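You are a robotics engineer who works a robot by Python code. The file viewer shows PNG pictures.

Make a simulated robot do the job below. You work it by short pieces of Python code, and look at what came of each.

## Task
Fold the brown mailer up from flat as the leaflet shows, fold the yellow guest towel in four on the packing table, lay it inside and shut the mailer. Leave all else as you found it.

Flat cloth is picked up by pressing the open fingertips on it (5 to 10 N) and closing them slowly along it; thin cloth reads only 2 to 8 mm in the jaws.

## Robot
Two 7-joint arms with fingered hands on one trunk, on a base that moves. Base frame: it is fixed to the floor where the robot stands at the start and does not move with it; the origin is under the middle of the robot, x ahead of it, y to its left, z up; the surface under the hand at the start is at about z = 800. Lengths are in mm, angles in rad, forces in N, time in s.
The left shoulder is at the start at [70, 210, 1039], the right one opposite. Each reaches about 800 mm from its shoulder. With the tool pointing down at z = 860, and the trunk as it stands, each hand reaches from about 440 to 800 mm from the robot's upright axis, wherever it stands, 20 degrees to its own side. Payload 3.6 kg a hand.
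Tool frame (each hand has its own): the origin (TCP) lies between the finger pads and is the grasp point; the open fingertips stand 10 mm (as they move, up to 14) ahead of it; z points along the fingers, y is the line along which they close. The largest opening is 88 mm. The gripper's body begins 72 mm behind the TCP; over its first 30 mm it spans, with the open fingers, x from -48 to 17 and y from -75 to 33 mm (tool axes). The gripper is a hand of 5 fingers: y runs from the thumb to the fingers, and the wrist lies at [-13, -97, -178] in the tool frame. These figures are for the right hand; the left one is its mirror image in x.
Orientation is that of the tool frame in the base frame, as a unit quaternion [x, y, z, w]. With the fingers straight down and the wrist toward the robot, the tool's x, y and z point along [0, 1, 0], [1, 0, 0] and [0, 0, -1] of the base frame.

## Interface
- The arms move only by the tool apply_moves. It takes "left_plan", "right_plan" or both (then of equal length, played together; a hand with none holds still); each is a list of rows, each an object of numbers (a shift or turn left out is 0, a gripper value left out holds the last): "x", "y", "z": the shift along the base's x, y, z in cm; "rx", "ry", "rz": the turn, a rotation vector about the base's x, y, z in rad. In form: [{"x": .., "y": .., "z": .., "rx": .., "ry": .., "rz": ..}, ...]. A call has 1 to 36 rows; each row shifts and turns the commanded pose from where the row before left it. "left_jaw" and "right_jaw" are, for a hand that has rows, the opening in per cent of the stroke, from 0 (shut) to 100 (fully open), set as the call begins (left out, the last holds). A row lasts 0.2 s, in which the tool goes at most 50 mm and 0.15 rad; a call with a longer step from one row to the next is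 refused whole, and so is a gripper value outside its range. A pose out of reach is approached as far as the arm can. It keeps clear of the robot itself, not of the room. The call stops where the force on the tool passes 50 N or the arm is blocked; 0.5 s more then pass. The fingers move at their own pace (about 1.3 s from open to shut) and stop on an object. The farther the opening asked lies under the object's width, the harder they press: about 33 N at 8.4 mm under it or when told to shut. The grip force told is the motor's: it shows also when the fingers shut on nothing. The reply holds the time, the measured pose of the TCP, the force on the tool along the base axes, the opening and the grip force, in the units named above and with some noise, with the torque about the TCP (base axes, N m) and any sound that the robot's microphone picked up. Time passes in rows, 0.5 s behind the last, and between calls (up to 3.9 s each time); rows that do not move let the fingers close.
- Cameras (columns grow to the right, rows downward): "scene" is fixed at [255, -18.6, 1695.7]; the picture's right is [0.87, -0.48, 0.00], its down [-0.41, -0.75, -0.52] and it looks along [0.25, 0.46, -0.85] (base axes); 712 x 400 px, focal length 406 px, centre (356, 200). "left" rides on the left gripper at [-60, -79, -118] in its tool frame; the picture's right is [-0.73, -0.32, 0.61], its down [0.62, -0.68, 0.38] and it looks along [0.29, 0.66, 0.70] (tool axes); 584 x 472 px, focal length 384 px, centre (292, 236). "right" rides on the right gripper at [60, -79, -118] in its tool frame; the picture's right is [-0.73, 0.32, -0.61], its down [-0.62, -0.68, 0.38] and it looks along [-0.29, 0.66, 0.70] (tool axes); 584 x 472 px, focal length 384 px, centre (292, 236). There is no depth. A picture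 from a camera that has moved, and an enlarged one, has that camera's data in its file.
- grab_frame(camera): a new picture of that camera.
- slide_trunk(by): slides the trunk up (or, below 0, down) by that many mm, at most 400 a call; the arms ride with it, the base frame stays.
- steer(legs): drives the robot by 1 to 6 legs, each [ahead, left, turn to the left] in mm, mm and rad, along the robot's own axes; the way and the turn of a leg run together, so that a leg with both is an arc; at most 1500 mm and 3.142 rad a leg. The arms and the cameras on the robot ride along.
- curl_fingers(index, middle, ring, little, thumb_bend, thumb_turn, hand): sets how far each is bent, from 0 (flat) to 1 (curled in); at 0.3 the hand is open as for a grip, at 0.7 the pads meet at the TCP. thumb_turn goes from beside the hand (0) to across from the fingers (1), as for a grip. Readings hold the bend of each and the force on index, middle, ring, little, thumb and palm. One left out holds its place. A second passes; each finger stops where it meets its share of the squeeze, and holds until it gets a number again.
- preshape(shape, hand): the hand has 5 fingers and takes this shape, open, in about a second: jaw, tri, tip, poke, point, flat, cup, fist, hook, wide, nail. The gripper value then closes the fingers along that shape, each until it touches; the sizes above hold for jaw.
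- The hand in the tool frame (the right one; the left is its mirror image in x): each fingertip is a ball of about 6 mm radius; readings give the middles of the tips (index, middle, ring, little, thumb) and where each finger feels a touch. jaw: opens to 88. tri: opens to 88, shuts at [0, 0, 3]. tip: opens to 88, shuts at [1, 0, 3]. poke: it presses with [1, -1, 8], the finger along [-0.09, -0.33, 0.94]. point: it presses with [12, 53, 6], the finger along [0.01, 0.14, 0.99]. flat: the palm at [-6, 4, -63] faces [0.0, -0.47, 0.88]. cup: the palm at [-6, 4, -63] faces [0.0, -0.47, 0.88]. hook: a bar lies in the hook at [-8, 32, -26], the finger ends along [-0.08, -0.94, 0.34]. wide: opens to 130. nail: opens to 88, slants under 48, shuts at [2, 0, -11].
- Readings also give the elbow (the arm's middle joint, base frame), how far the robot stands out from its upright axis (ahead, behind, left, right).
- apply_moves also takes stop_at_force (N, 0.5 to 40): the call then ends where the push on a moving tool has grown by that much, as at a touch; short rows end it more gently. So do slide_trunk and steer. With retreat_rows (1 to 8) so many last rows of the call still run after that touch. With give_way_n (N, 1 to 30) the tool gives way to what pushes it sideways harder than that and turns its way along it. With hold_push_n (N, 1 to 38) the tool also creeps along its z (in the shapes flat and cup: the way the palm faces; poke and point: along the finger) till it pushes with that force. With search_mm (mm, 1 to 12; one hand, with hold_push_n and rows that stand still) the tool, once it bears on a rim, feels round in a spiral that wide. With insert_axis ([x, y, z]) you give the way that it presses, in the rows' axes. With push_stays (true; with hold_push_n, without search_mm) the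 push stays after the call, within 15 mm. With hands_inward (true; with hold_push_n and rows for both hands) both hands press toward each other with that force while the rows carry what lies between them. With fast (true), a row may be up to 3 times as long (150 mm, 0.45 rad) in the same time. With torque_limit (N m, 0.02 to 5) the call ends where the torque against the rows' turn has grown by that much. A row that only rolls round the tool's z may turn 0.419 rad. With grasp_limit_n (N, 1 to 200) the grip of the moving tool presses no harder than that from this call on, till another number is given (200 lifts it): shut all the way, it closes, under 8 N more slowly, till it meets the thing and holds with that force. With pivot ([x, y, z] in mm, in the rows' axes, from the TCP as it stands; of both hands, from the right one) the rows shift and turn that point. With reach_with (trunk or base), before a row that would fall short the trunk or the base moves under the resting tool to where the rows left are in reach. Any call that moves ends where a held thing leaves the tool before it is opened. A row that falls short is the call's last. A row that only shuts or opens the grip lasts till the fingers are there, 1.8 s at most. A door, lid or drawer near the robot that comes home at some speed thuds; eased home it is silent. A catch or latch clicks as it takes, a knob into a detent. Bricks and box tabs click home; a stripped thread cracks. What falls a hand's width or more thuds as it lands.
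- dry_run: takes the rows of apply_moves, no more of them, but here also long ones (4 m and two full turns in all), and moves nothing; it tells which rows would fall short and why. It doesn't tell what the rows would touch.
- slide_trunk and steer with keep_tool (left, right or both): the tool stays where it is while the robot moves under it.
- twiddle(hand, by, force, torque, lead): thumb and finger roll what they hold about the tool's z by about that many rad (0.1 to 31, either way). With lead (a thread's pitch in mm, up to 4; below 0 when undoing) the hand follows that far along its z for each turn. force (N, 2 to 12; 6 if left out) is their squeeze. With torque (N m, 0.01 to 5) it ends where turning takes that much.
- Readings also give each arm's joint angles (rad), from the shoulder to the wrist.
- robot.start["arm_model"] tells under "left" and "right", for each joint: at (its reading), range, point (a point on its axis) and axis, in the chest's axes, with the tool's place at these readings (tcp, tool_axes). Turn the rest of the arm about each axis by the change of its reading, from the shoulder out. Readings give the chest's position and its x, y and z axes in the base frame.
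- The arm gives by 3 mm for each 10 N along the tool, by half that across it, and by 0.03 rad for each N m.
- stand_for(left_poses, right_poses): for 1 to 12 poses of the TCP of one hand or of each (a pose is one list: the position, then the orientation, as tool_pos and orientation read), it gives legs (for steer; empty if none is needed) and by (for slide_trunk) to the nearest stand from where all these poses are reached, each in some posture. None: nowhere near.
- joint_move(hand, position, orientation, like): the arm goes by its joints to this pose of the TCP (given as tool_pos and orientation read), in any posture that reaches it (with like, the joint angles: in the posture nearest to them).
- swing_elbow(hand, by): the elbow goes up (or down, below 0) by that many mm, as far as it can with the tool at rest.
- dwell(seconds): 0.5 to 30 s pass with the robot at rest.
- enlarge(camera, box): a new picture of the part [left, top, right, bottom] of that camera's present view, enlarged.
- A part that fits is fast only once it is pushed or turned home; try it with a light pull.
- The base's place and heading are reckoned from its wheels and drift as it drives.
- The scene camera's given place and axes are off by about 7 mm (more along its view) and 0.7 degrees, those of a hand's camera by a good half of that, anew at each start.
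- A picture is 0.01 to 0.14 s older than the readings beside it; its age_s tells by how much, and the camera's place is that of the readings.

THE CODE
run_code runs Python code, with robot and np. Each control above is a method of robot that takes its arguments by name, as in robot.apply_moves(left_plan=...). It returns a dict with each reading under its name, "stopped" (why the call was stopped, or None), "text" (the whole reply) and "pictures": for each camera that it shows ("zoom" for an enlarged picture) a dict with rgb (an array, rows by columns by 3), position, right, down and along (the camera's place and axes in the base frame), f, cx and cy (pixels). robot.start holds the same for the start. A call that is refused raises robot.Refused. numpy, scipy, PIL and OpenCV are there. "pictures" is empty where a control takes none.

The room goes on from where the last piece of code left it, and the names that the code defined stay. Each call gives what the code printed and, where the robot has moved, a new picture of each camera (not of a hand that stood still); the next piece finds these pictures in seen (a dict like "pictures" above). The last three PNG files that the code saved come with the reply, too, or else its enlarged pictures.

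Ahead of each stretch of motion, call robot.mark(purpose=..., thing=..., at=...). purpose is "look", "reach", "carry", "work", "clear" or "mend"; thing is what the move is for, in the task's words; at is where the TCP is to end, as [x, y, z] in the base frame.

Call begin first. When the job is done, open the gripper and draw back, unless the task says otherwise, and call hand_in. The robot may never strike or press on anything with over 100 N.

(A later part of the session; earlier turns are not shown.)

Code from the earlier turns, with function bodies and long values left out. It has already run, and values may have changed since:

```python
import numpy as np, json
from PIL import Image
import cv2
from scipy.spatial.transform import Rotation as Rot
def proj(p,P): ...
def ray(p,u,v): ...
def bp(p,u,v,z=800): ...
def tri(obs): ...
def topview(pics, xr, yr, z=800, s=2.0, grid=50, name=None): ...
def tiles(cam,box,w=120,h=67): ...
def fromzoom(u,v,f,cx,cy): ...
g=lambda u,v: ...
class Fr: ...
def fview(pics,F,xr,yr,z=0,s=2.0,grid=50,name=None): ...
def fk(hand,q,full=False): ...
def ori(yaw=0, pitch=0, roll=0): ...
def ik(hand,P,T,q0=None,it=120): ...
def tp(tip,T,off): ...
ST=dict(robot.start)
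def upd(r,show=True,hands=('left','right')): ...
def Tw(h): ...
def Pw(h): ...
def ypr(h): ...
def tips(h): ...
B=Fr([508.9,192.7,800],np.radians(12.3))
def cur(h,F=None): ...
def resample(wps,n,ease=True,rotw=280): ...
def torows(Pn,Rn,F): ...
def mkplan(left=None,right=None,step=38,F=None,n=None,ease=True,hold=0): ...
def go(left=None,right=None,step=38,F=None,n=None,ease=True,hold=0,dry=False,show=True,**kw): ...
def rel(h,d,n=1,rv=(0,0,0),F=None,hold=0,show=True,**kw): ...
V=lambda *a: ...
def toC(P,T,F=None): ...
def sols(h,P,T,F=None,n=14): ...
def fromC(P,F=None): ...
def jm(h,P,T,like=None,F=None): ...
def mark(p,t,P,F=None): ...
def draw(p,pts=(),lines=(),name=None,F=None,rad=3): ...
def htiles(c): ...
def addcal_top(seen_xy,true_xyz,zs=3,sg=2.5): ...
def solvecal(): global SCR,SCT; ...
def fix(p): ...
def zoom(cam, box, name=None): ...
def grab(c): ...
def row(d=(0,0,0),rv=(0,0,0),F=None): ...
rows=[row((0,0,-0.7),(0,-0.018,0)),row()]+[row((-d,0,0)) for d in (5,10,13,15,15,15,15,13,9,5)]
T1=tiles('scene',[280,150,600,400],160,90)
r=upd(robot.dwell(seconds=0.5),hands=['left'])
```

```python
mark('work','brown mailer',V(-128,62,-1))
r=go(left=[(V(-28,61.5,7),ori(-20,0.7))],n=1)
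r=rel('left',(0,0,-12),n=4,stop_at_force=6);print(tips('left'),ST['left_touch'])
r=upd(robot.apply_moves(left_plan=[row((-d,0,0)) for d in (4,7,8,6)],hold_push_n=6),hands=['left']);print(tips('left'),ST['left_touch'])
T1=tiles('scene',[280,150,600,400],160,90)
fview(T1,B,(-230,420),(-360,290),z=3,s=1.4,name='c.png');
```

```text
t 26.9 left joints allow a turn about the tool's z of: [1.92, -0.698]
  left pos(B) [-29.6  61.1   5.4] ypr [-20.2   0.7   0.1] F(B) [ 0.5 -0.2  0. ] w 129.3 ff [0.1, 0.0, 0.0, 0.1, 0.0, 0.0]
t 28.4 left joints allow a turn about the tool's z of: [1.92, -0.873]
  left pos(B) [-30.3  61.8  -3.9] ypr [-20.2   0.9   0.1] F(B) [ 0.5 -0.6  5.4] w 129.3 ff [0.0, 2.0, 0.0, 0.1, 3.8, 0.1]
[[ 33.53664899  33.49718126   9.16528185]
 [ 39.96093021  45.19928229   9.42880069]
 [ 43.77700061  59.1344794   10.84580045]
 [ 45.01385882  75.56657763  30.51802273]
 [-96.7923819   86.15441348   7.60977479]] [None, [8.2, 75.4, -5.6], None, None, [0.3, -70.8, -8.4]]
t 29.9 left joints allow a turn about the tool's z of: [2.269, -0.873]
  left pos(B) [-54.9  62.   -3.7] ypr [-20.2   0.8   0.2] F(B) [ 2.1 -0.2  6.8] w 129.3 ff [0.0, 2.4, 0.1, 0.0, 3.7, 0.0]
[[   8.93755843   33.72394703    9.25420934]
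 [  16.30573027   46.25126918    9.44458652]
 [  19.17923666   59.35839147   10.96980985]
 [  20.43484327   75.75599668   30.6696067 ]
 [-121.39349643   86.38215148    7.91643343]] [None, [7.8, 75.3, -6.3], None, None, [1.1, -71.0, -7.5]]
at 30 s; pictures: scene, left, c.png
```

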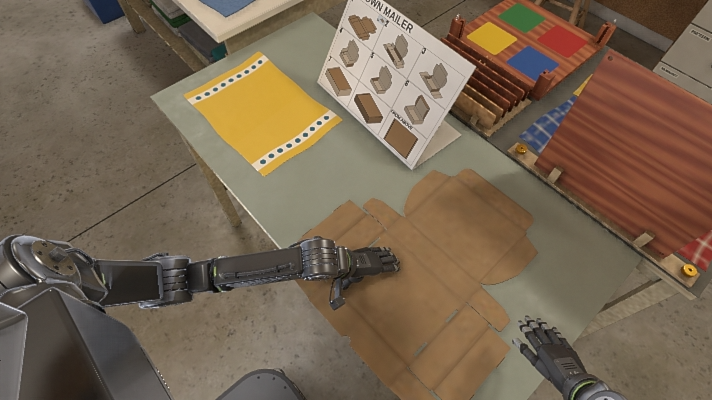

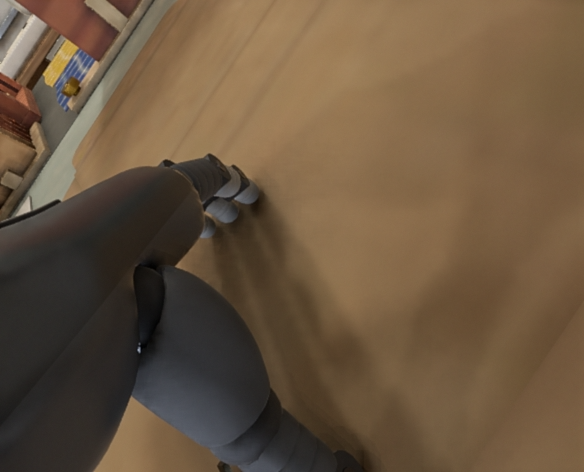

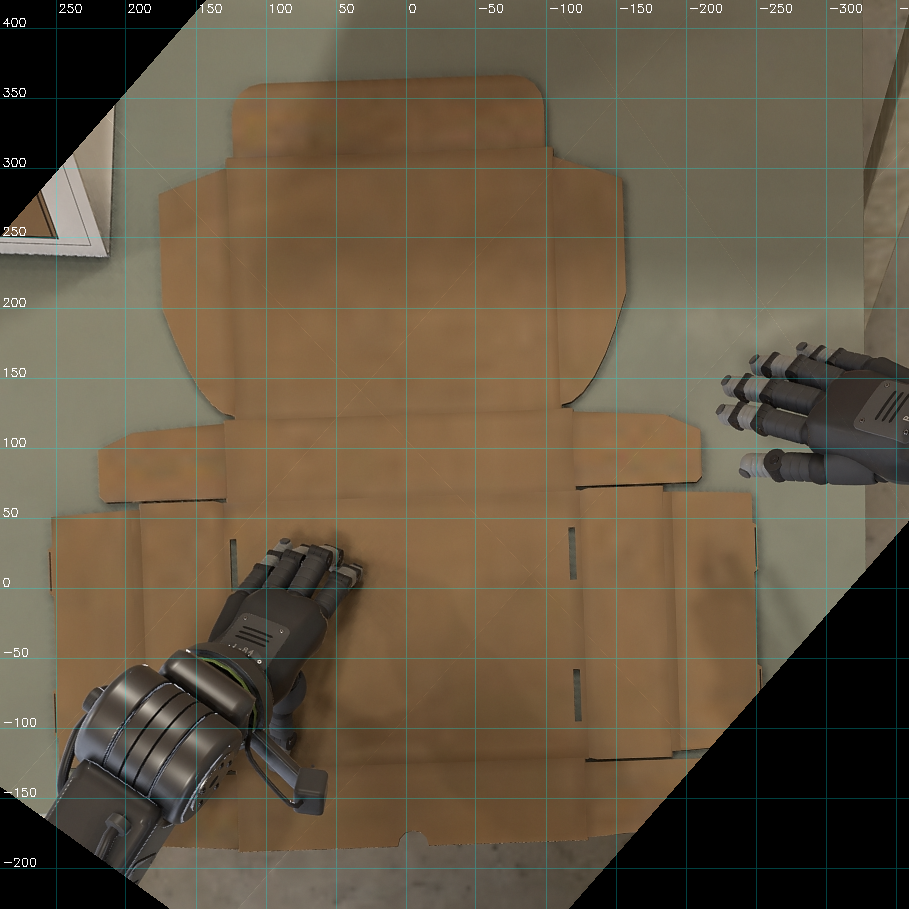

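```python
def boxmodel(a):
    # angles in degrees; lines at mid thickness, box frame
    g=lambda k:a.get(k,0.)
    def H(p,ax,deg):
        R=Rot.from_rotvec(np.array(ax,float)*np.radians(deg)).as_matrix();M=np.eye(4);M[:3,:3]=R;p=np.array(p,float);M[:3,3]=p-R@p;return M
    z=1.9
    def poly(M,pts):
        P=np.array([[x,y,z,1] for x,y in pts+[pts[0]]]);return (P@M.T)[:,:3]
    o={};I=np.eye(4)
    o['base']=poly(I,[(-97,-128),(96,-128),(96,128),(-97,128)])
    Mf=H([-97,0,z],[0,1,0],g('front'));o['front']=poly(Mf,[(-97,-126),(-156,-126),(-156,126),(-97,126)])
    Mb=H([96,0,z],[0,-1,0],g('back'));o['back']=poly(Mb,[(96,-126),(154.5,-126),(154.5,126),(96,126)])
    Ml=Mb@H([154.5,0,z],[0,-1,0],g('lid'));o['lid']=poly(Ml,[(154.5,-117.5),(343,-117.5),(343,117.5),(154.5,117.5)])
    o['tuck']=poly(Ml@H([343,0,z],[0,-1,0],g('tuck')),[(343,-112),(376,-112),(390,-106),(396,-92),(396,92),(390,106),(376,112),(343,112)])
    for s,n in((1,'L'),(-1,'R')):
        S=lambda L:[(x,s*y) for x,y in L]
        o['ef'+n]=poly(Mf@H([0,s*126,z],[s,0,0],g('ef'+n)),S([(-100,126),(-100,212),(-104,216),(-139,216),(-150,191),(-154,126)]))
        o['eb'+n]=poly(Mb@H([0,s*126,z],[s,0,0],g('eb'+n)),S([(99,126),(99,212),(103,216),(137,216),(148,191),(152,126)]))
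        o['d'+n]=poly(Ml@H([0,s*117.5,z],[s,0,0],g('d'+n)),S([(156,117.5),(165,133),(190,149),(237,167),(319,167),(335,117.5)]))
        Mo=H([0,s*128,z],[s,0,0],g('o'+n));o['o'+n]=poly(Mo,S([(-98,128),(-98,188),(97,188),(97,128)]))
        Ms=Mo@H([0,s*188,z],[s,0,0],g('s'+n));Mi=Ms@H([0,s*194,z],[s,0,0],g('i'+n))
        o['i'+n]=poly(Mi,S([(-94,194),(-91,251.5),(-68,251.5),(-66,254.5),(-36,254.5),(-34,251.5),(34,251.5),(36,254.5),(66,254.5),(68,251.5),(90,251.5),(93,194)]))
        for k,(x0,x1) in enumerate([(-69,-32),(32,69)]): o['slot%s%d'%(n,k)]=poly(I,S([(x0,119.5),(x1,119.5),(x1,124),(x0,124)]))
    return o
def setX(x,y,deg):
    global X
    X=Fr(B.w([x,y,0]),B.a+np.radians(deg))
setX(-30,1,2.0)
ANG={}
def ov(p,name,a=None,pts=()): return draw(p,pts,list(boxmodel(ANG if a is None else a).values()),name,F=X)
ov(zoom('scene',[270,150,590,400]),'a.png')
ftip=V(-9.1,89.7,-16.3)
def arcF(al,r,y=-50,off=8):
    a=np.radians(al);return V(-97-r*np.cos(a)-off*np.sin(a),y,1.9+r*np.sin(a)-off*np.cos(a))
o=ori(20,15)
W1=[(tp([-60,-240,100],ori(45,5),ftip),ori(45,5)),(tp([-190,-110,50],ori(25,15),ftip),ori(25,15)),(tp([-180,-55,-18],o,ftip),o)]
go(right=W1,F=X,dry=True)
o2=ori(20,0)
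go(right=W1+[(tp(arcF(0,49),o,ftip),o),(tp(arcF(60,47),o,ftip),o),(tp(arcF(120,45),o2,ftip),o2)],F=X,dry=True)
```

```text
DRY 15 every row is in reach
right fingertips at the last pose, as now bent (base frame): [[299.0, 101.0, 785.0], [316.0, 91.0, 783.0], [320.0, 71.0, 785.0], [313.0, 44.0, 788.0], [255.0, 101.0, 795.0]]
DRY 19 every row is in reach
right fingertips at the last pose, as now bent (base frame): [[394.0, 131.0, 850.0], [411.0, 121.0, 846.0], [415.0, 101.0, 850.0], [410.0, 74.0, 858.0], [353.0, 132.0, 869.0]]
at 30 s; pictures: scene, a.png
```

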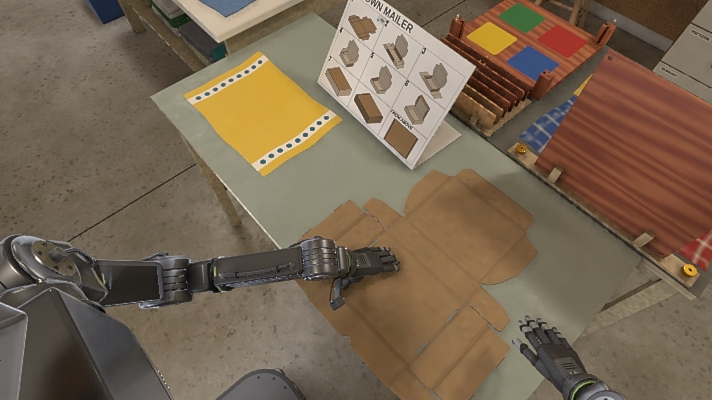

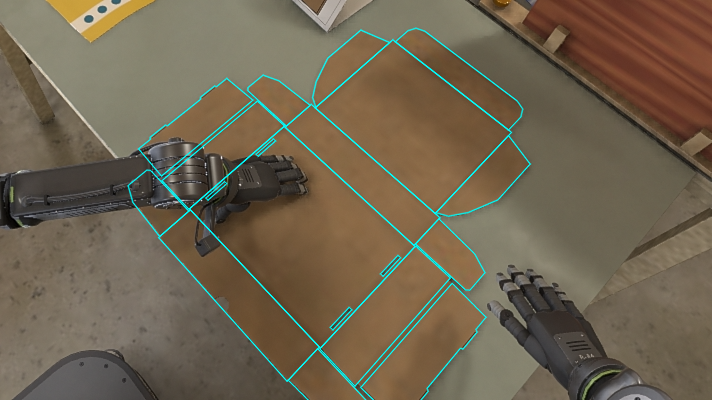

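```python
mark('reach','brown mailer, front wall',W1[-1][0],X)
Pl,Tl=cur('left',X)
r=go(left=[(Pl+[2,0,14],Tl),(Pl+[35,0,14],Tl),(Pl+[37,0,7],Tl)],right=W1,F=X)
r=rel('left',(0,0,-12),n=4,stop_at_force=13)
print(X.l(B.w(tips('left'))),X.l(B.w(tips('right'))))
ov(grab('right'),'a.png');
```

```text
t 33.5 left joints allow a turn about the tool's z of: [1.92, -0.873] | right joints allow a turn about the tool's z of: [1.396, -1.92]
  left pos(B) [-16.9  64.   -0.5] ypr [-20.2   0.7   0.1] F(B) [0.8 0.1 0.6] w 129.1 ff [0.0, 0.0, 0.0, 0.0, 0.0, 0.0]
  right pos(B) [-288.4  -84.2  -57. ] ypr [22.2 14.9 -0.1] F(B) [ 0.2 -0.8  0.2] w 80.5 ff [0.0, 0.0, 0.0, 0.0, 0.0, 0.0]
STOPPED: stopped in row 4 (left hand): the force on the tool changed by as much as was asked; the commanded pose now lies on the row's line, as far along as the tool got
t 35.2 left joints allow a turn about the tool's z of: [1.745, -0.873] | stopped in row 4 (left hand): the force on the tool changed by as much as was asked; the commanded pose now lies on the row's line, as far along as the tool got
  left pos(B) [-16.3  62.9  -4. ] ypr [-20.2   0.7   0.1] F(B) [0.1 0.4 2.8] w 130.1 ff [0.0, 1.2, 0.1, 0.1, 2.6, 0.0]
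[[ 78.74614458  30.03120947   8.17144908]
 [ 84.44437396  42.71724756   8.90943246]
 [ 89.89467558  56.14995349  10.54241246]
 [ 91.75707329  72.51146888  30.22418802]
 [-49.59475129  88.46953782   7.60911072]] [[-196.70356179  -41.20073633  -17.24469104]
 [-180.55577135  -55.9419402   -18.61427947]
 [-182.20875129  -74.86856365  -17.43929786]
 [-195.48601834 -101.04092063  -14.84470535]
 [-238.74393287  -31.48293715   -7.76093764]]
at 35 s; pictures: scene, right, left, a.png
```

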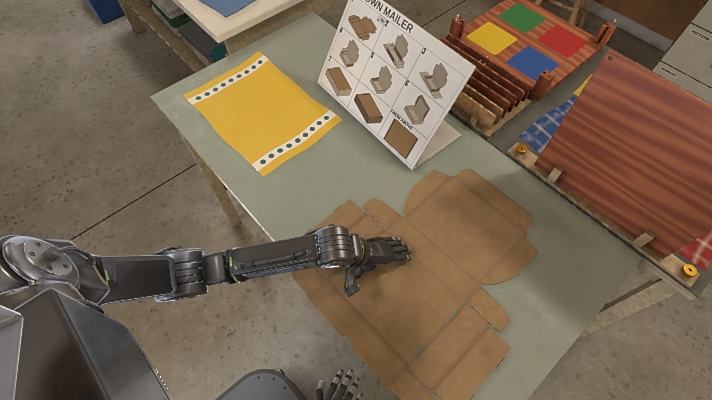

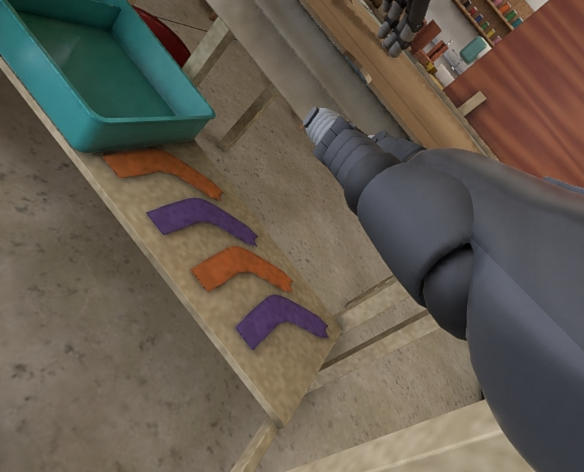

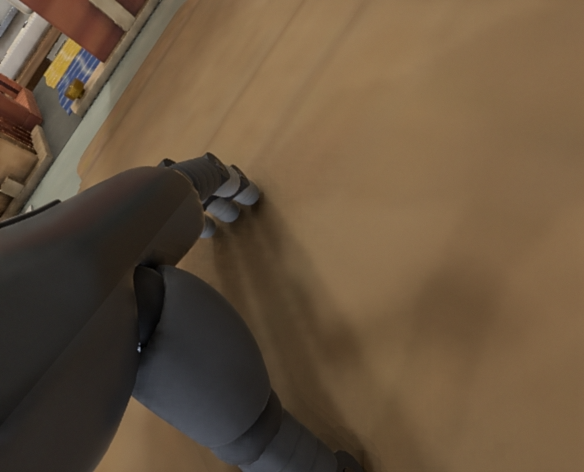

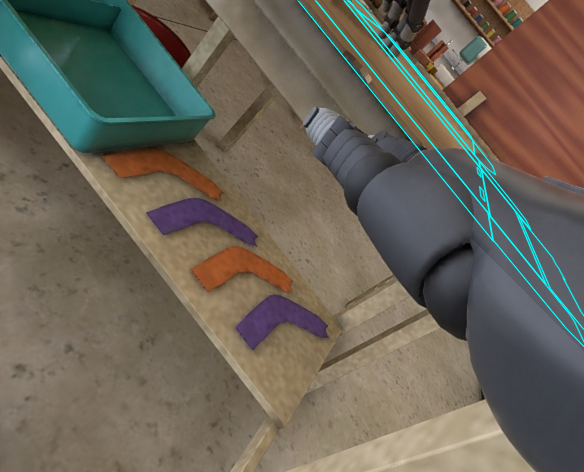

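```python
mark('work','brown mailer, front wall',tp(arcF(118,45),o2,ftip),X)
r=upd(robot.apply_moves(left_plan=[{}]*3,hold_push_n=13,push_stays=True),hands=['left'])
W=[(tp([-148,-52,-17],o,ftip),o)]+[(tp(arcF(al,49-al/30),ori(20,15-al/8),ftip),ori(20,15-al/8)) for al in (0,15,30,45,60,75,90)]
r=go(right=W,F=X,step=12,hold=3)
def tipsX(h): return np.round(X.l(B.w(tips(h))),1)
print(tipsX('right'),ST['right_touch'],ST['left_force'])
ANG={'front':90}
ov(zoom('scene',[270,230,520,400]),'a.png');
```

```text
t 36.0 left joints allow a turn about the tool's z of: [1.745, -0.873]
  left pos(B) [-16.4  62.7  -4.4] ypr [-20.2   1.    0.2] F(B) [-1.3  1.2 11.4] w 130.1 ff [0.0, 5.0, 0.0, 0.1, 6.3, 0.0]
t 39.6 right joints allow a turn about the tool's z of: [0.873, -5.061]
  right pos(B) [-218.9  -77.8   25.8] ypr [21.8  3.1  0.2] F(B) [-4.7 -0.6 -2.8] w 80.5 ff [0.0, 3.4, 2.2, 0.0, 0.0, 0.0]
[[-120.6  -35.7   50.4]
 [-104.3  -51.3   47.7]
 [-105.5  -68.8   50.7]
 [-118.8  -95.2   56.5]
 [-160.1  -24.9   67.1]] [None, [-11.5, 95.9, -15.8], [-31.1, 89.6, -21.0], None, None] [4.3, -0.4, 12.4]
at 40 s; pictures: scene, right, a.png
```

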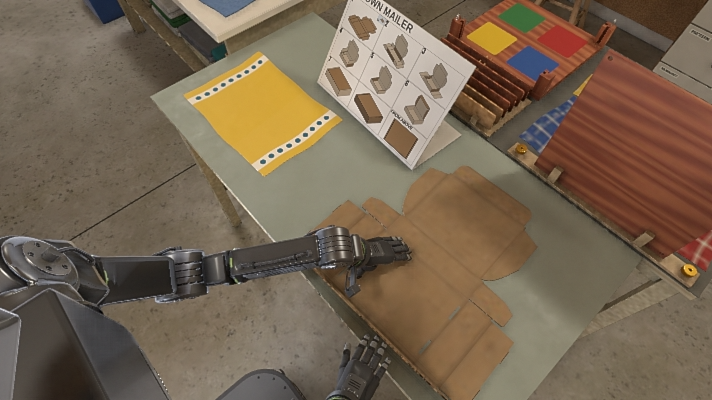

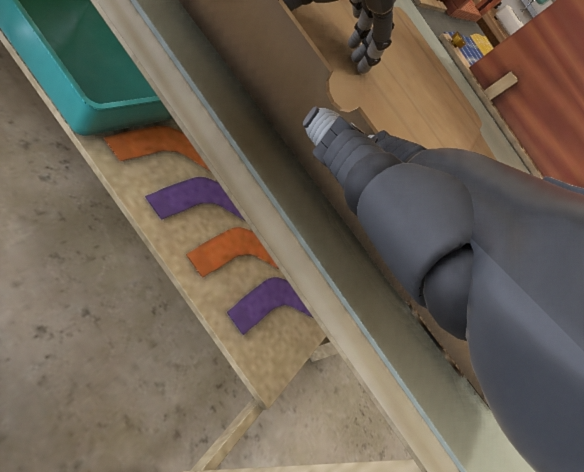

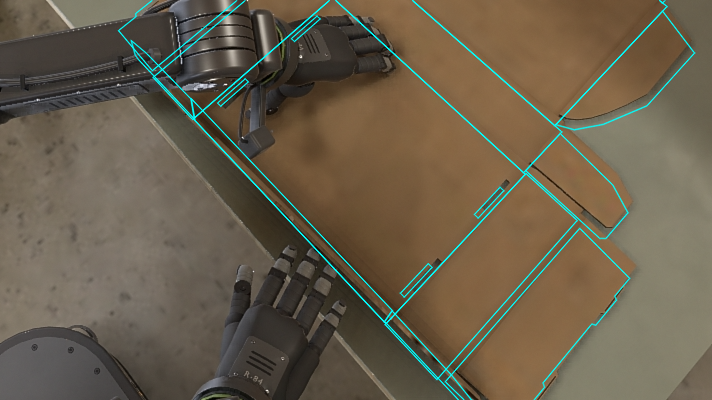

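```python
def topX(name='c.png',xr=(-170,400),yr=(-290,290),s=1.7,z=3,box=[280,140,600,400],keys=None,model=True,tl=(160,90)):
    T=tiles('scene',box,*tl)
    im=fview(T,X,xr,yr,z=z,s=s)
    c=X.l(T[0]['position'])
    if model:
        for k,L in boxmodel(ANG).items():
            if keys and k not in keys: continue
            Q=c+(L-c)*((z-c[2])/(L[:,2]-c[2]))[:,None]
            uv=np.stack([(yr[1]-Q[:,1])*s,(xr[1]-Q[:,0])*s],-1)
            cv2.polylines(im,[(uv*16-8).astype(np.int32)],False,(255,60,60),1,cv2.LINE_AA,4)
    Image.fromarray(im).save(name);return im
def moveX(dx,dy,dd):
    global X
    X=Fr(X.w([dx,dy,0]),X.a+np.radians(dd));print('X in B',np.round(B.l(X.o),1),round(np.degrees(X.a-B.a),2))
def fitX(pairs):
    # pairs: (model xy, seen xy in X frame)
    A=np.array([p[0] for p in pairs],float);S=np.array([p[1] for p in pairs],float)
    a=A-A.mean(0);s=S-S.mean(0)
    th=np.arctan2((a[:,0]*s[:,1]-a[:,1]*s[:,0]).sum(),(a*s).sum())
    R=np.array([[np.cos(th),-np.sin(th)],[np.sin(th),np.cos(th)]]);t=S.mean(0)-R@A.mean(0)
    print('res',np.round(A@R.T+t-S,1).tolist());moveX(t[0],t[1],np.degrees(th))
topX(model=False);
```

```text
at 40 s; pictures: c.png
```

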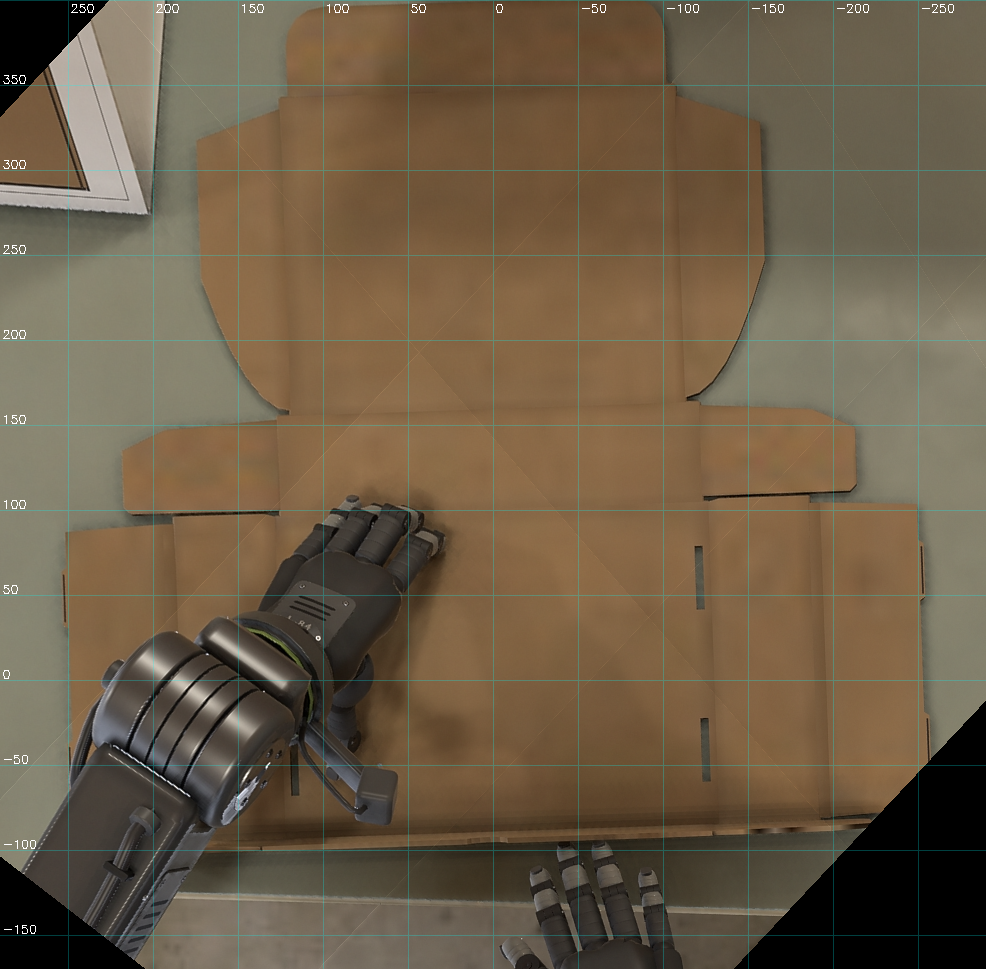

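```python
def px(c,r,xr=(-170,400),yr=(-290,290),s=1.7): return (xr[1]-r/s,yr[1]-c/s)
fitX([((50.5,-121.75),px(699.5,577.5)),((-50.5,-121.75),px(705.5,749.5)),((343,117.5),px(279,97)),((343,-117.5),px(675,85))])
print(tipsX('right'),tipsX('left'))
r=upd(robot.apply_moves(left_plan=[{}]*3,hold_push_n=22,push_stays=True),hands=['left'])
oo=ori(18,0)
W=[(tp(arcF(al,45,y=-45,off=9),oo,ftip),oo) for al in (90,100,110,120)]
r=go(right=W,F=X,step=8,hold=3)
print(tipsX('right'),ST['right_touch'],ST['left_force'])
ANG={'front':120}
ov(zoom('scene',[270,230,520,400]),'a.png');ov(grab('right'),'b.png');
```

```text
res [[-1.1, -0.3], [-0.9, -0.2], [0.6, 1.2], [1.4, -0.7]]
X in B [-25.3  -0.7   0. ] 3.92
[[-126.3  -29.6   50.4]
 [-110.5  -45.8   47.7]
 [-112.3  -63.2   50.7]
 [-126.5  -89.2   56.5]
 [-165.4  -17.5   67.1]] [[ 76.8  28.8   7.3]
 [ 83.9  41.8   7.5]
 [ 88.5  54.7   9.8]
 [ 90.5  71.1  29.4]
 [-51.   89.3   5.8]]
t 40.9 left joints allow a turn about the tool's z of: [1.745, -0.873]
  left pos(B) [-14.4  62.7  -5.7] ypr [-19.5   1.4   0.2] F(B) [ 1.6 -2.6 19.7] w 130.1 ff [0.0, 8.8, 0.0, 0.1, 10.9, 0.1]
t 43.5 right joints allow a turn about the tool's z of: [0.698, -4.538]
  right pos(B) [-188.7  -76.9   31.1] ypr [22.3  0.6 -0.1] F(B) [-3.1  0.2  1.6] w 80.5 ff [0.0, 3.7, 0.1, 0.1, 0.0, 0.0]
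[[ -95.5  -29.8   52.1]
 [ -79.4  -43.9   49.6]
 [ -82.5  -66.3   51.7]
 [ -92.8  -88.7   63.3]
 [-133.9  -17.7   70.1]] [None, [-12.0, 95.5, -17.1], None, None, None] [1.9, -1.6, 22.1]
at 44 s; pictures: scene, right, a.png, b.png
```

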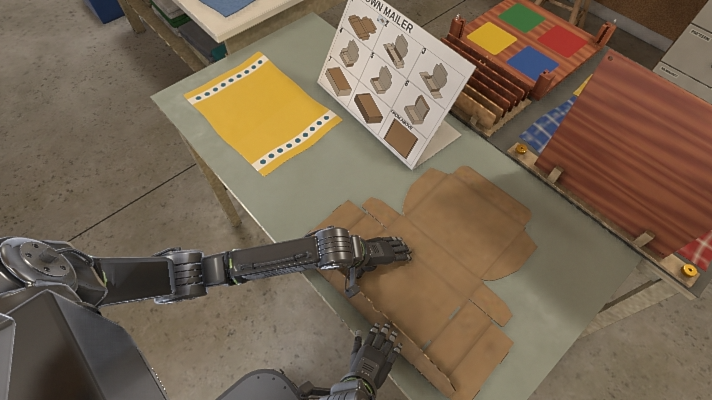

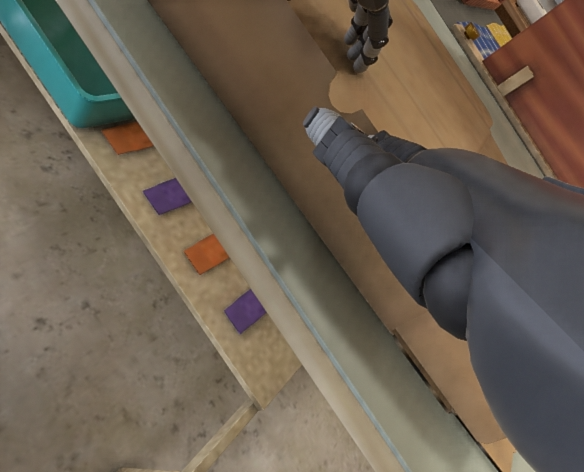

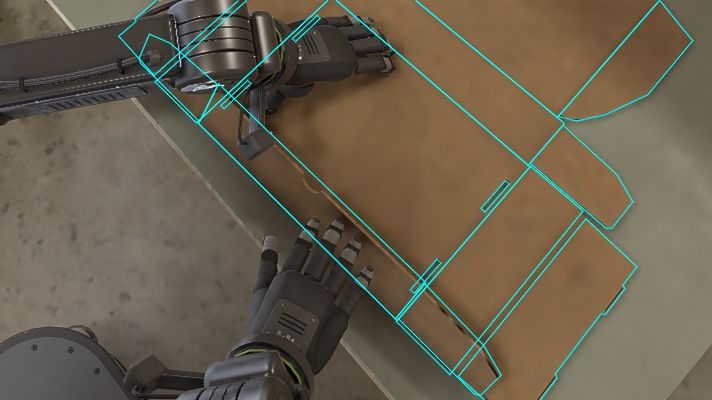

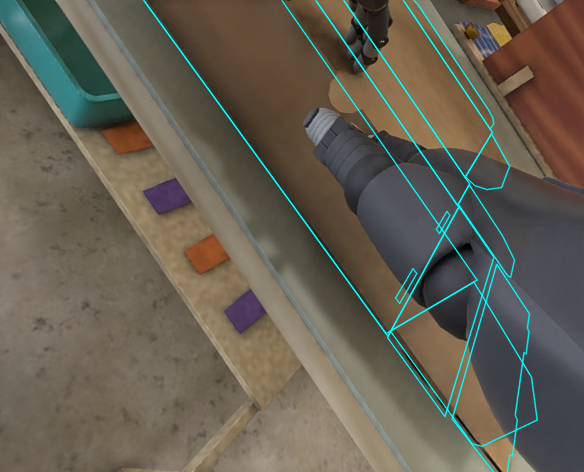

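```python
mark('clear','brown mailer, front wall',tp(V(-135,-45,50),oo,ftip),X)
r=go(right=[(tp(V(-135,-45,50),oo,ftip),oo)],F=X,step=15,hold=3)
def multi(p,key,vals,name,panels=None):
    L=[]
    for v in vals: L.append(boxmodel(dict(ANG,**{key:v}))[panels or key])
    return draw(p,(),L,name,F=X)
multi(zoom('scene',[330,290,450,360]),'front',[70,80,90,100],'a.png');multi(grab('right'),'front',[70,80,90,100],'b.png');
```

```text
t 45.8 right joints allow a turn about the tool's z of: [0.175, -5.061]
  right pos(B) [-245.2  -78.7   29.9] ypr [21.8 -0.5 -0.1] F(B) [ 0.7 -0.1 -0.3] w 80.5 ff [0.1, 0.0, 0.0, 0.1, 0.0, 0.1]
at 46 s; pictures: scene, right, a.png, b.png
```

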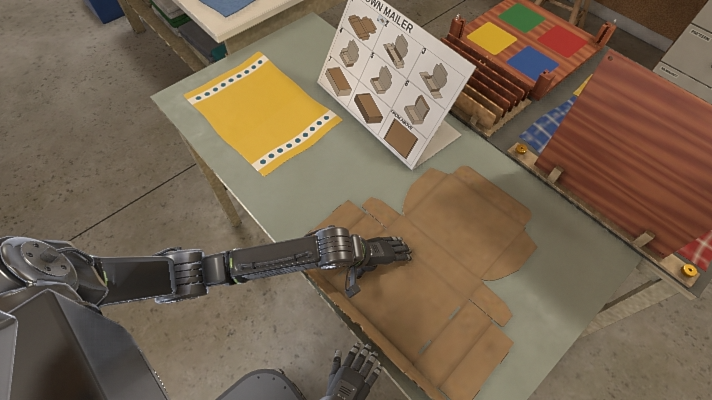

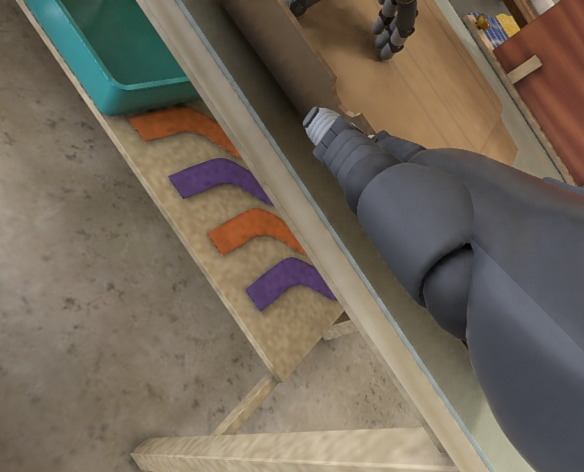

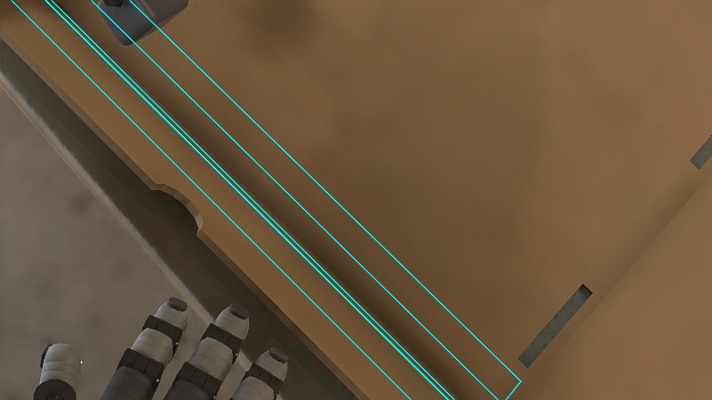

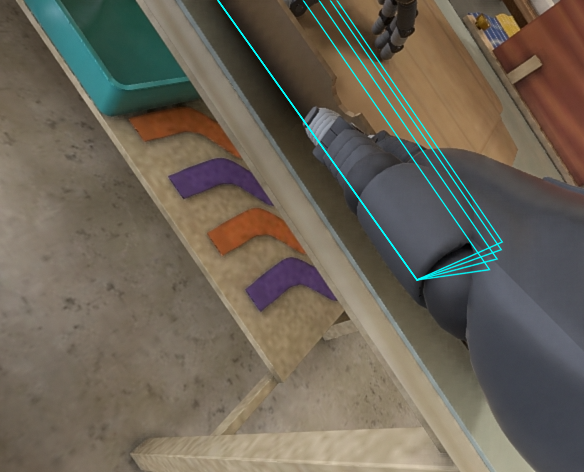

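```python
multi(zoom('scene',[330,290,450,360]),'front',[50,55,60],'a.png');multi(grab('right'),'front',[50,55,60],'b.png');
print(r['text'])
```

```text
clock: 45.8
left_tool_pos: [481.5, 250.7, 794.7]
left_orientation: [0.751, 0.66, 0.01, 0.009]
left_force: [2.9, -0.2, 20.0]
left_mean force: [1.92, -0.55, 21.3]
left_still pressing with: 22
left_torque: [0.1, 0.0, 0.25]
left_gripper_width: 129.7
left_gripper_force: 0.1
left_shape: wide
left_bend: [0.13, 0.15, 0.12, 0.0, 0.0, 1.0]
left_finger forces: [0.1, 9.9, 0.0, 0.0, 10.5, 0.0]
left_fingertips: [[-5.3, 70.2, -11.3], [9.5, 70.4, -10.6], [23.1, 70.7, -13.6], [39.0, 66.5, -33.3], [-0.2, -70.9, -13.1]]
left_touch: [-, [8.1, 75.9, -6.7], -, -, [-0.1, -71.2, -9.3]]
left_joint angles: [0.342, 0.213, -0.597, 1.557, 0.194, -1.073, 0.271]
left_elbow: [104.5, 371.1, 954.1]
right_tool_pos: [286.1, 63.6, 829.9]
right_orientation: [0.469, 0.883, -0.004, -0.001]
right_force: [0.7, 0.0, -0.3]
right_mean force: [-0.02, -0.19, -0.14]
right_torque: [0.01, 0.03, 0.0]
right_gripper_width: 80.5
right_gripper_force: 0.1
right_shape: flat
right_bend: [0.0, 0.0, 0.01, 0.0, 0.7, 0.0]
right_finger forces: [0.1, 0.0, 0.0, 0.1, 0.0, 0.1]
right_fingertips: [[10.3, 80.3, -20.2], [-8.8, 89.2, -16.3], [-28.4, 81.1, -19.8], [-46.4, 64.4, -31.5], [33.9, 47.8, -38.6]]
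right_joint angles: [-0.009, 0.668, -0.927, 2.36, -0.051, -1.304, 0.757]
right_elbow: [138.4, -277.9, 974.1]
right joints allow a turn about the tool's z of: [0.175, -5.061]
trunk travel left (down, up): [-766.0, 174.0]
robot x, y, heading: [-28.4, 77.0, 0.215]
stands out: [617.0, 267.0, 330.0, 457.0]
chest position: [-28.4, 74.6, 1231.2]
chest axes: [[0.9767, 0.2148, 0.0005], [-0.2148, 0.9767, 0.0008], [-0.0003, -0.0009, 1.0]]
at 46 s; pictures: a.png, b.png
```

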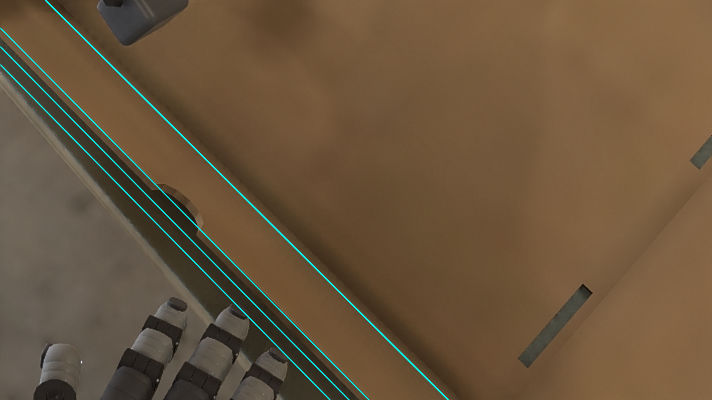

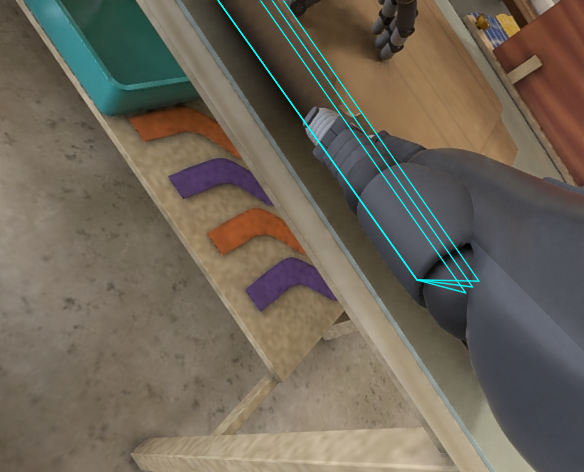

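```python
def polF(phi,r,y=-45): a=np.radians(phi);return V(-97-r*np.cos(a),y,1.9+r*np.sin(a))
mark('work','brown mailer, front wall',tp(polF(137,47),oo,ftip),X)
r=upd(robot.apply_moves(left_plan=[row((0,0,14),F=X),row((14,-6,2),F=X),row((14,-6,-2),F=X),row((0,0,-5),F=X)]),hands=['left'])
r=upd(robot.apply_moves(left_plan=[{}]*5,hold_push_n=20,push_stays=True),hands=['left']);print(tipsX('left'))
W=[(tp(polF(ph,47),oo,ftip),oo) for ph in (62,77,92,107,122,137)]
r=go(right=W,F=X,step=11,hold=3)
t=tipsX('right');print(t,ST['right_touch'],ST['left_force'],np.degrees(np.arctan2(t[1,2]-1.9,-97-t[1,0])))
multi(zoom('scene',[330,290,450,360]),'front',[135,145],'a.png');
```

```text
t 47.2 left joints allow a turn about the tool's z of: [1.571, -0.873]
  left pos(B) [12.7 54.  -3.9] ypr [-20.1   1.    0.3] F(B) [-1.2 -1.4  6.2] w 129.6 ff [0.1, 2.1, 0.0, 0.1, 3.8, 0.0]
t 48.9 left joints allow a turn about the tool's z of: [1.571, -1.047]
  left pos(B) [12.9 53.2 -5.1] ypr [-20.1   1.    0.3] F(B) [-0.7  0.6 18.1] w 129.6 ff [1.2, 7.2, 0.1, 0.1, 11.5, 0.1]
[[103.6  17.7   7.4]
 [111.4  28.8   8.2]
 [115.5  43.5   9.9]
 [117.8  59.7  29.6]
 [-23.7  80.1   7.8]]
t 51.9 right joints allow a turn about the tool's z of: [0.698, -4.363]
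  right pos(B) [-173.4  -74.8   18. ] ypr [21.9  0.5  0. ] F(B) [-6.  -0.4  2.3] w 80.5 ff [0.0, 7.7, 0.0, 0.1, 0.0, 0.1]
[[ -79.8  -29.3   38.9]
 [ -65.4  -44.7   35.1]
 [ -67.1  -65.8   38.5]
 [ -77.5  -88.2   50.1]
 [-118.2  -16.9   57. ]] [None, [-12.5, 96.3, -16.2], None, None, None] [1.2, 1.2, 20.1] 133.58557678859785
at 52 s; pictures: scene, right, left, a.png
```

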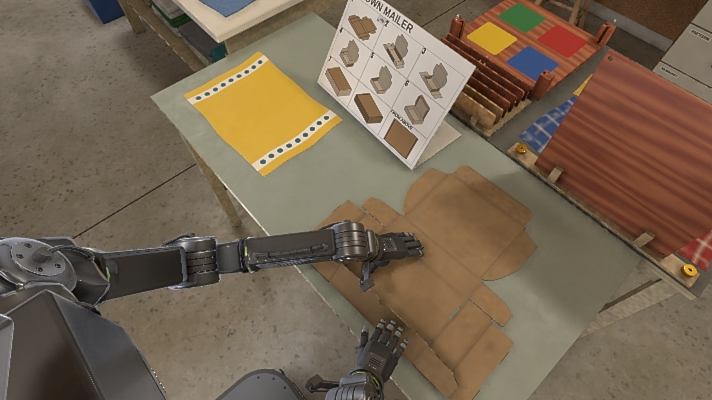

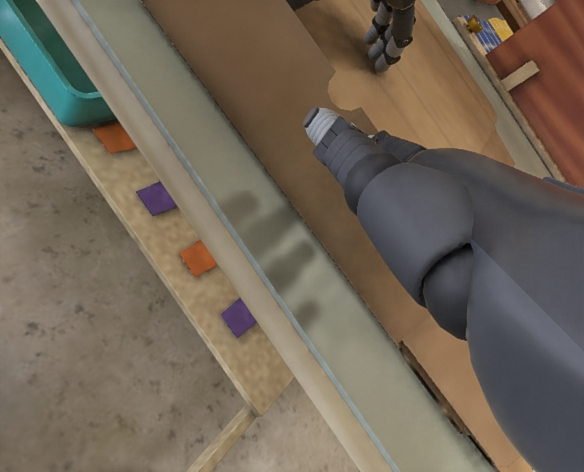

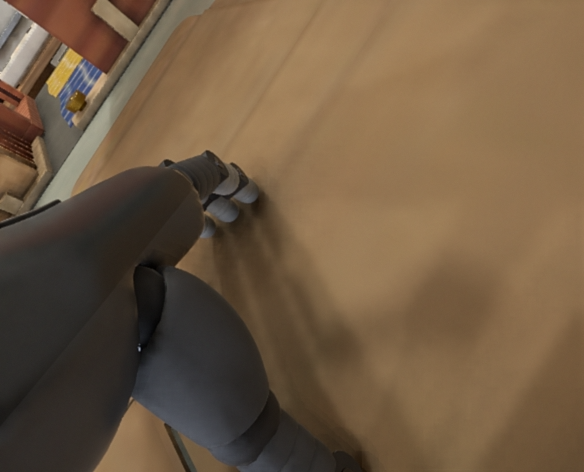

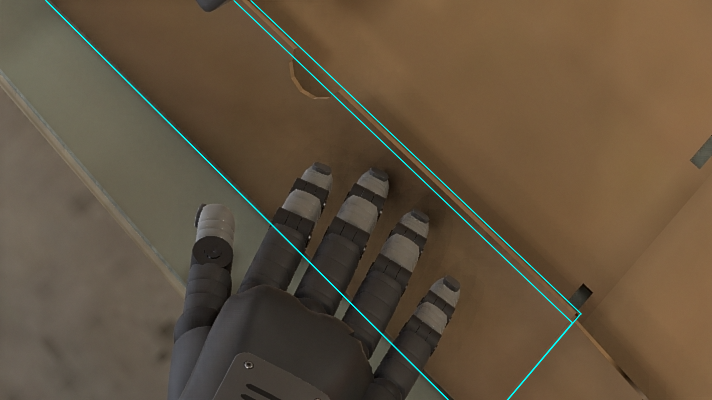

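```python
mark('clear','brown mailer, front wall',tp(V(-128,-45,58),oo,ftip),X)
r=go(right=[(tp(V(-92,-45,56),oo,ftip),oo),(tp(V(-128,-45,58),oo,ftip),oo)],F=X,step=18,hold=2)
multi(zoom('scene',[330,290,450,360]),'front',[70,80,90],'a.png');multi(grab('right'),'front',[70,80,90],'b.png');
```

```text
t 53.6 right joints allow a turn about the tool's z of: [0.698, -5.061]
  right pos(B) [-232.7  -78.7   41.3] ypr [21.9 -0.7  0. ] F(B) [0.1 0.2 0.1] w 80.5 ff [0.1, 0.0, 0.1, 0.0, 0.1, 0.0]
at 54 s; pictures: scene, right, a.png, b.png
```

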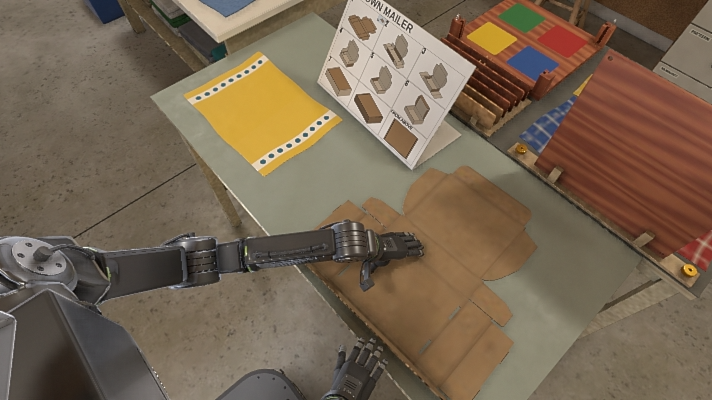

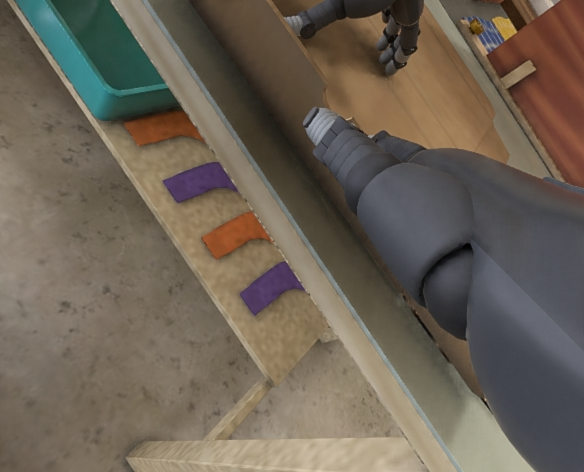

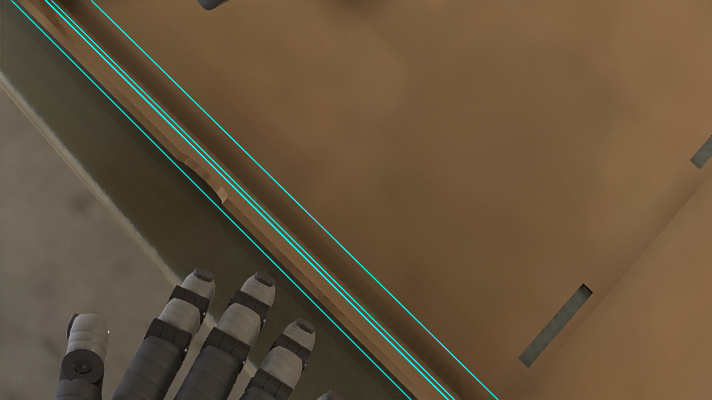

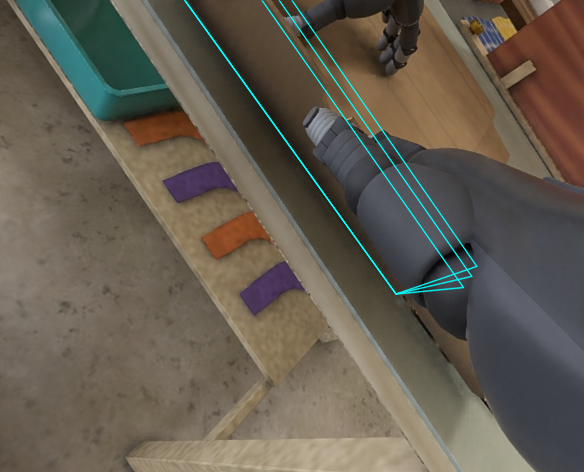

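```python
mark('work','brown mailer, front wall',tp(polF(158,47),oo,ftip),X)
W=[(tp(polF(ph,48),oo,ftip),oo) for ph in (72,90,105,120,133)]
r=go(right=W,F=X,step=16)
W=[(tp(polF(ph,47),oo,ftip),oo) for ph in (142,151,160)]
r=go(right=W,F=X,n=4,ease=False,hold=3,stop_at_force=9)
t=tipsX('right');print(t,ST['right_touch'],ST['left_force'],np.degrees(np.arctan2(t[1,2]-1.9,-97-t[1,0])))
multi(grab('right'),'front',[150,160,170],'a.png');
```

```text
t 55.3 right joints allow a turn about the tool's z of: [0.698, -4.363]
  right pos(B) [-175.2  -77.4   22.1] ypr [22.3  0.3 -0.1] F(B) [-5.3 -0.3  1.1] w 80.5 ff [0.0, 4.1, 0.0, 0.1, 0.0, 0.1]
STOPPED: stopped in row 4 (right hand): the force on the tool changed by as much as was asked; the commanded pose now lies on the row's line, as far along as the tool got
t 56.6 right joints allow a turn about the tool's z of: [0.698, -4.189] | stopped in row 4 (right hand): the force on the tool changed by as much as was asked; the commanded pose now lies on the row's line, as far along as the tool got
  right pos(B) [-166.5  -74.1   18.2] ypr [21.7  1.1  0.1] F(B) [-3.4 -1.1  3. ] w 80.5 ff [0.0, 6.2, 0.0, 0.1, 0.0, 0.1]
[[ -73.   -29.4   40. ]
 [ -59.3  -46.1   34.7]
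 [ -60.1  -64.7   39.9]
 [ -71.   -88.3   50.9]
 [-111.5  -17.    57.8]] [None, [-13.6, 93.3, -14.8], None, None, None] [1.9, 1.5, 21.6] 138.97586595032502
at 57 s; pictures: scene, right, a.png
```

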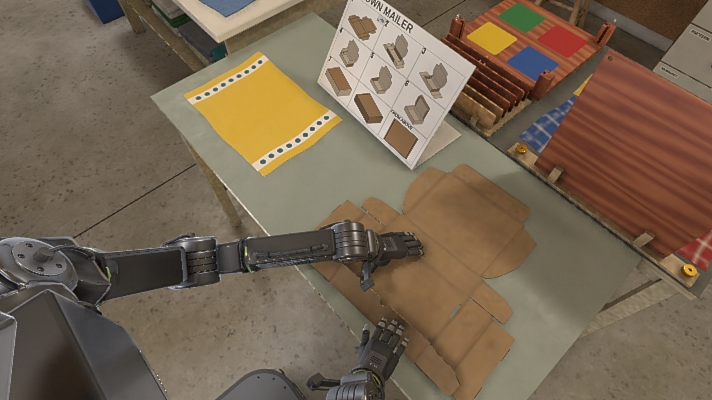

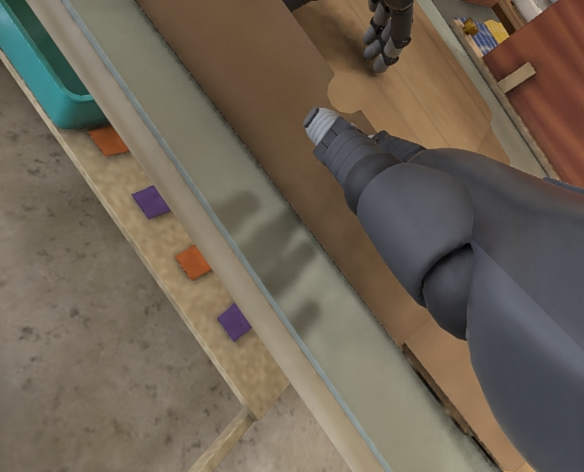

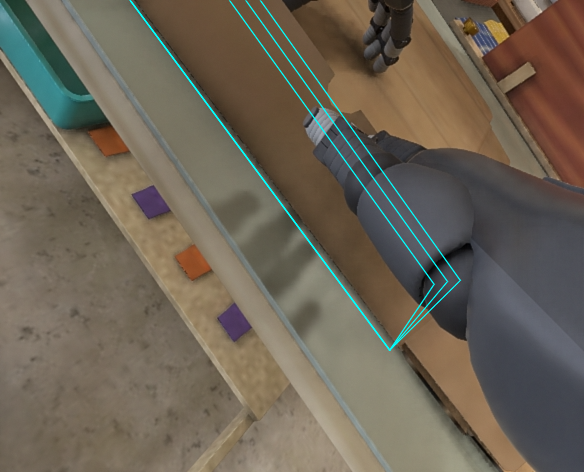

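```python
o55=ori(55,5)
Pe=tp(V(75,-215,75),o55,ftip)
mark('reach','brown mailer, lid',Pe)
def XB(P,T): return B.l(X.w(P)),B.R.T@X.R@T
r=go(right=[XB(tp(V(-85,-45,62),oo,ftip),oo),XB(tp(V(-108,-55,88),oo,ftip),oo),(tp(V(-70,-150,110),ori(40,5),ftip),ori(40,5)),(Pe,o55)],step=32)
ANG={'front':73};topX();
```

```text
t 60.1 right joints allow a turn about the tool's z of: [1.571, -0.698]
  right pos(B) [  14.7 -278.    47.7] ypr [54.6  3.7  0.1] F(B) [-0.5  0.2  0.4] w 80.5 ff [0.0, 0.1, 0.1, 0.1, 0.0, 0.1]
at 60 s; pictures: scene, right, c.png
```

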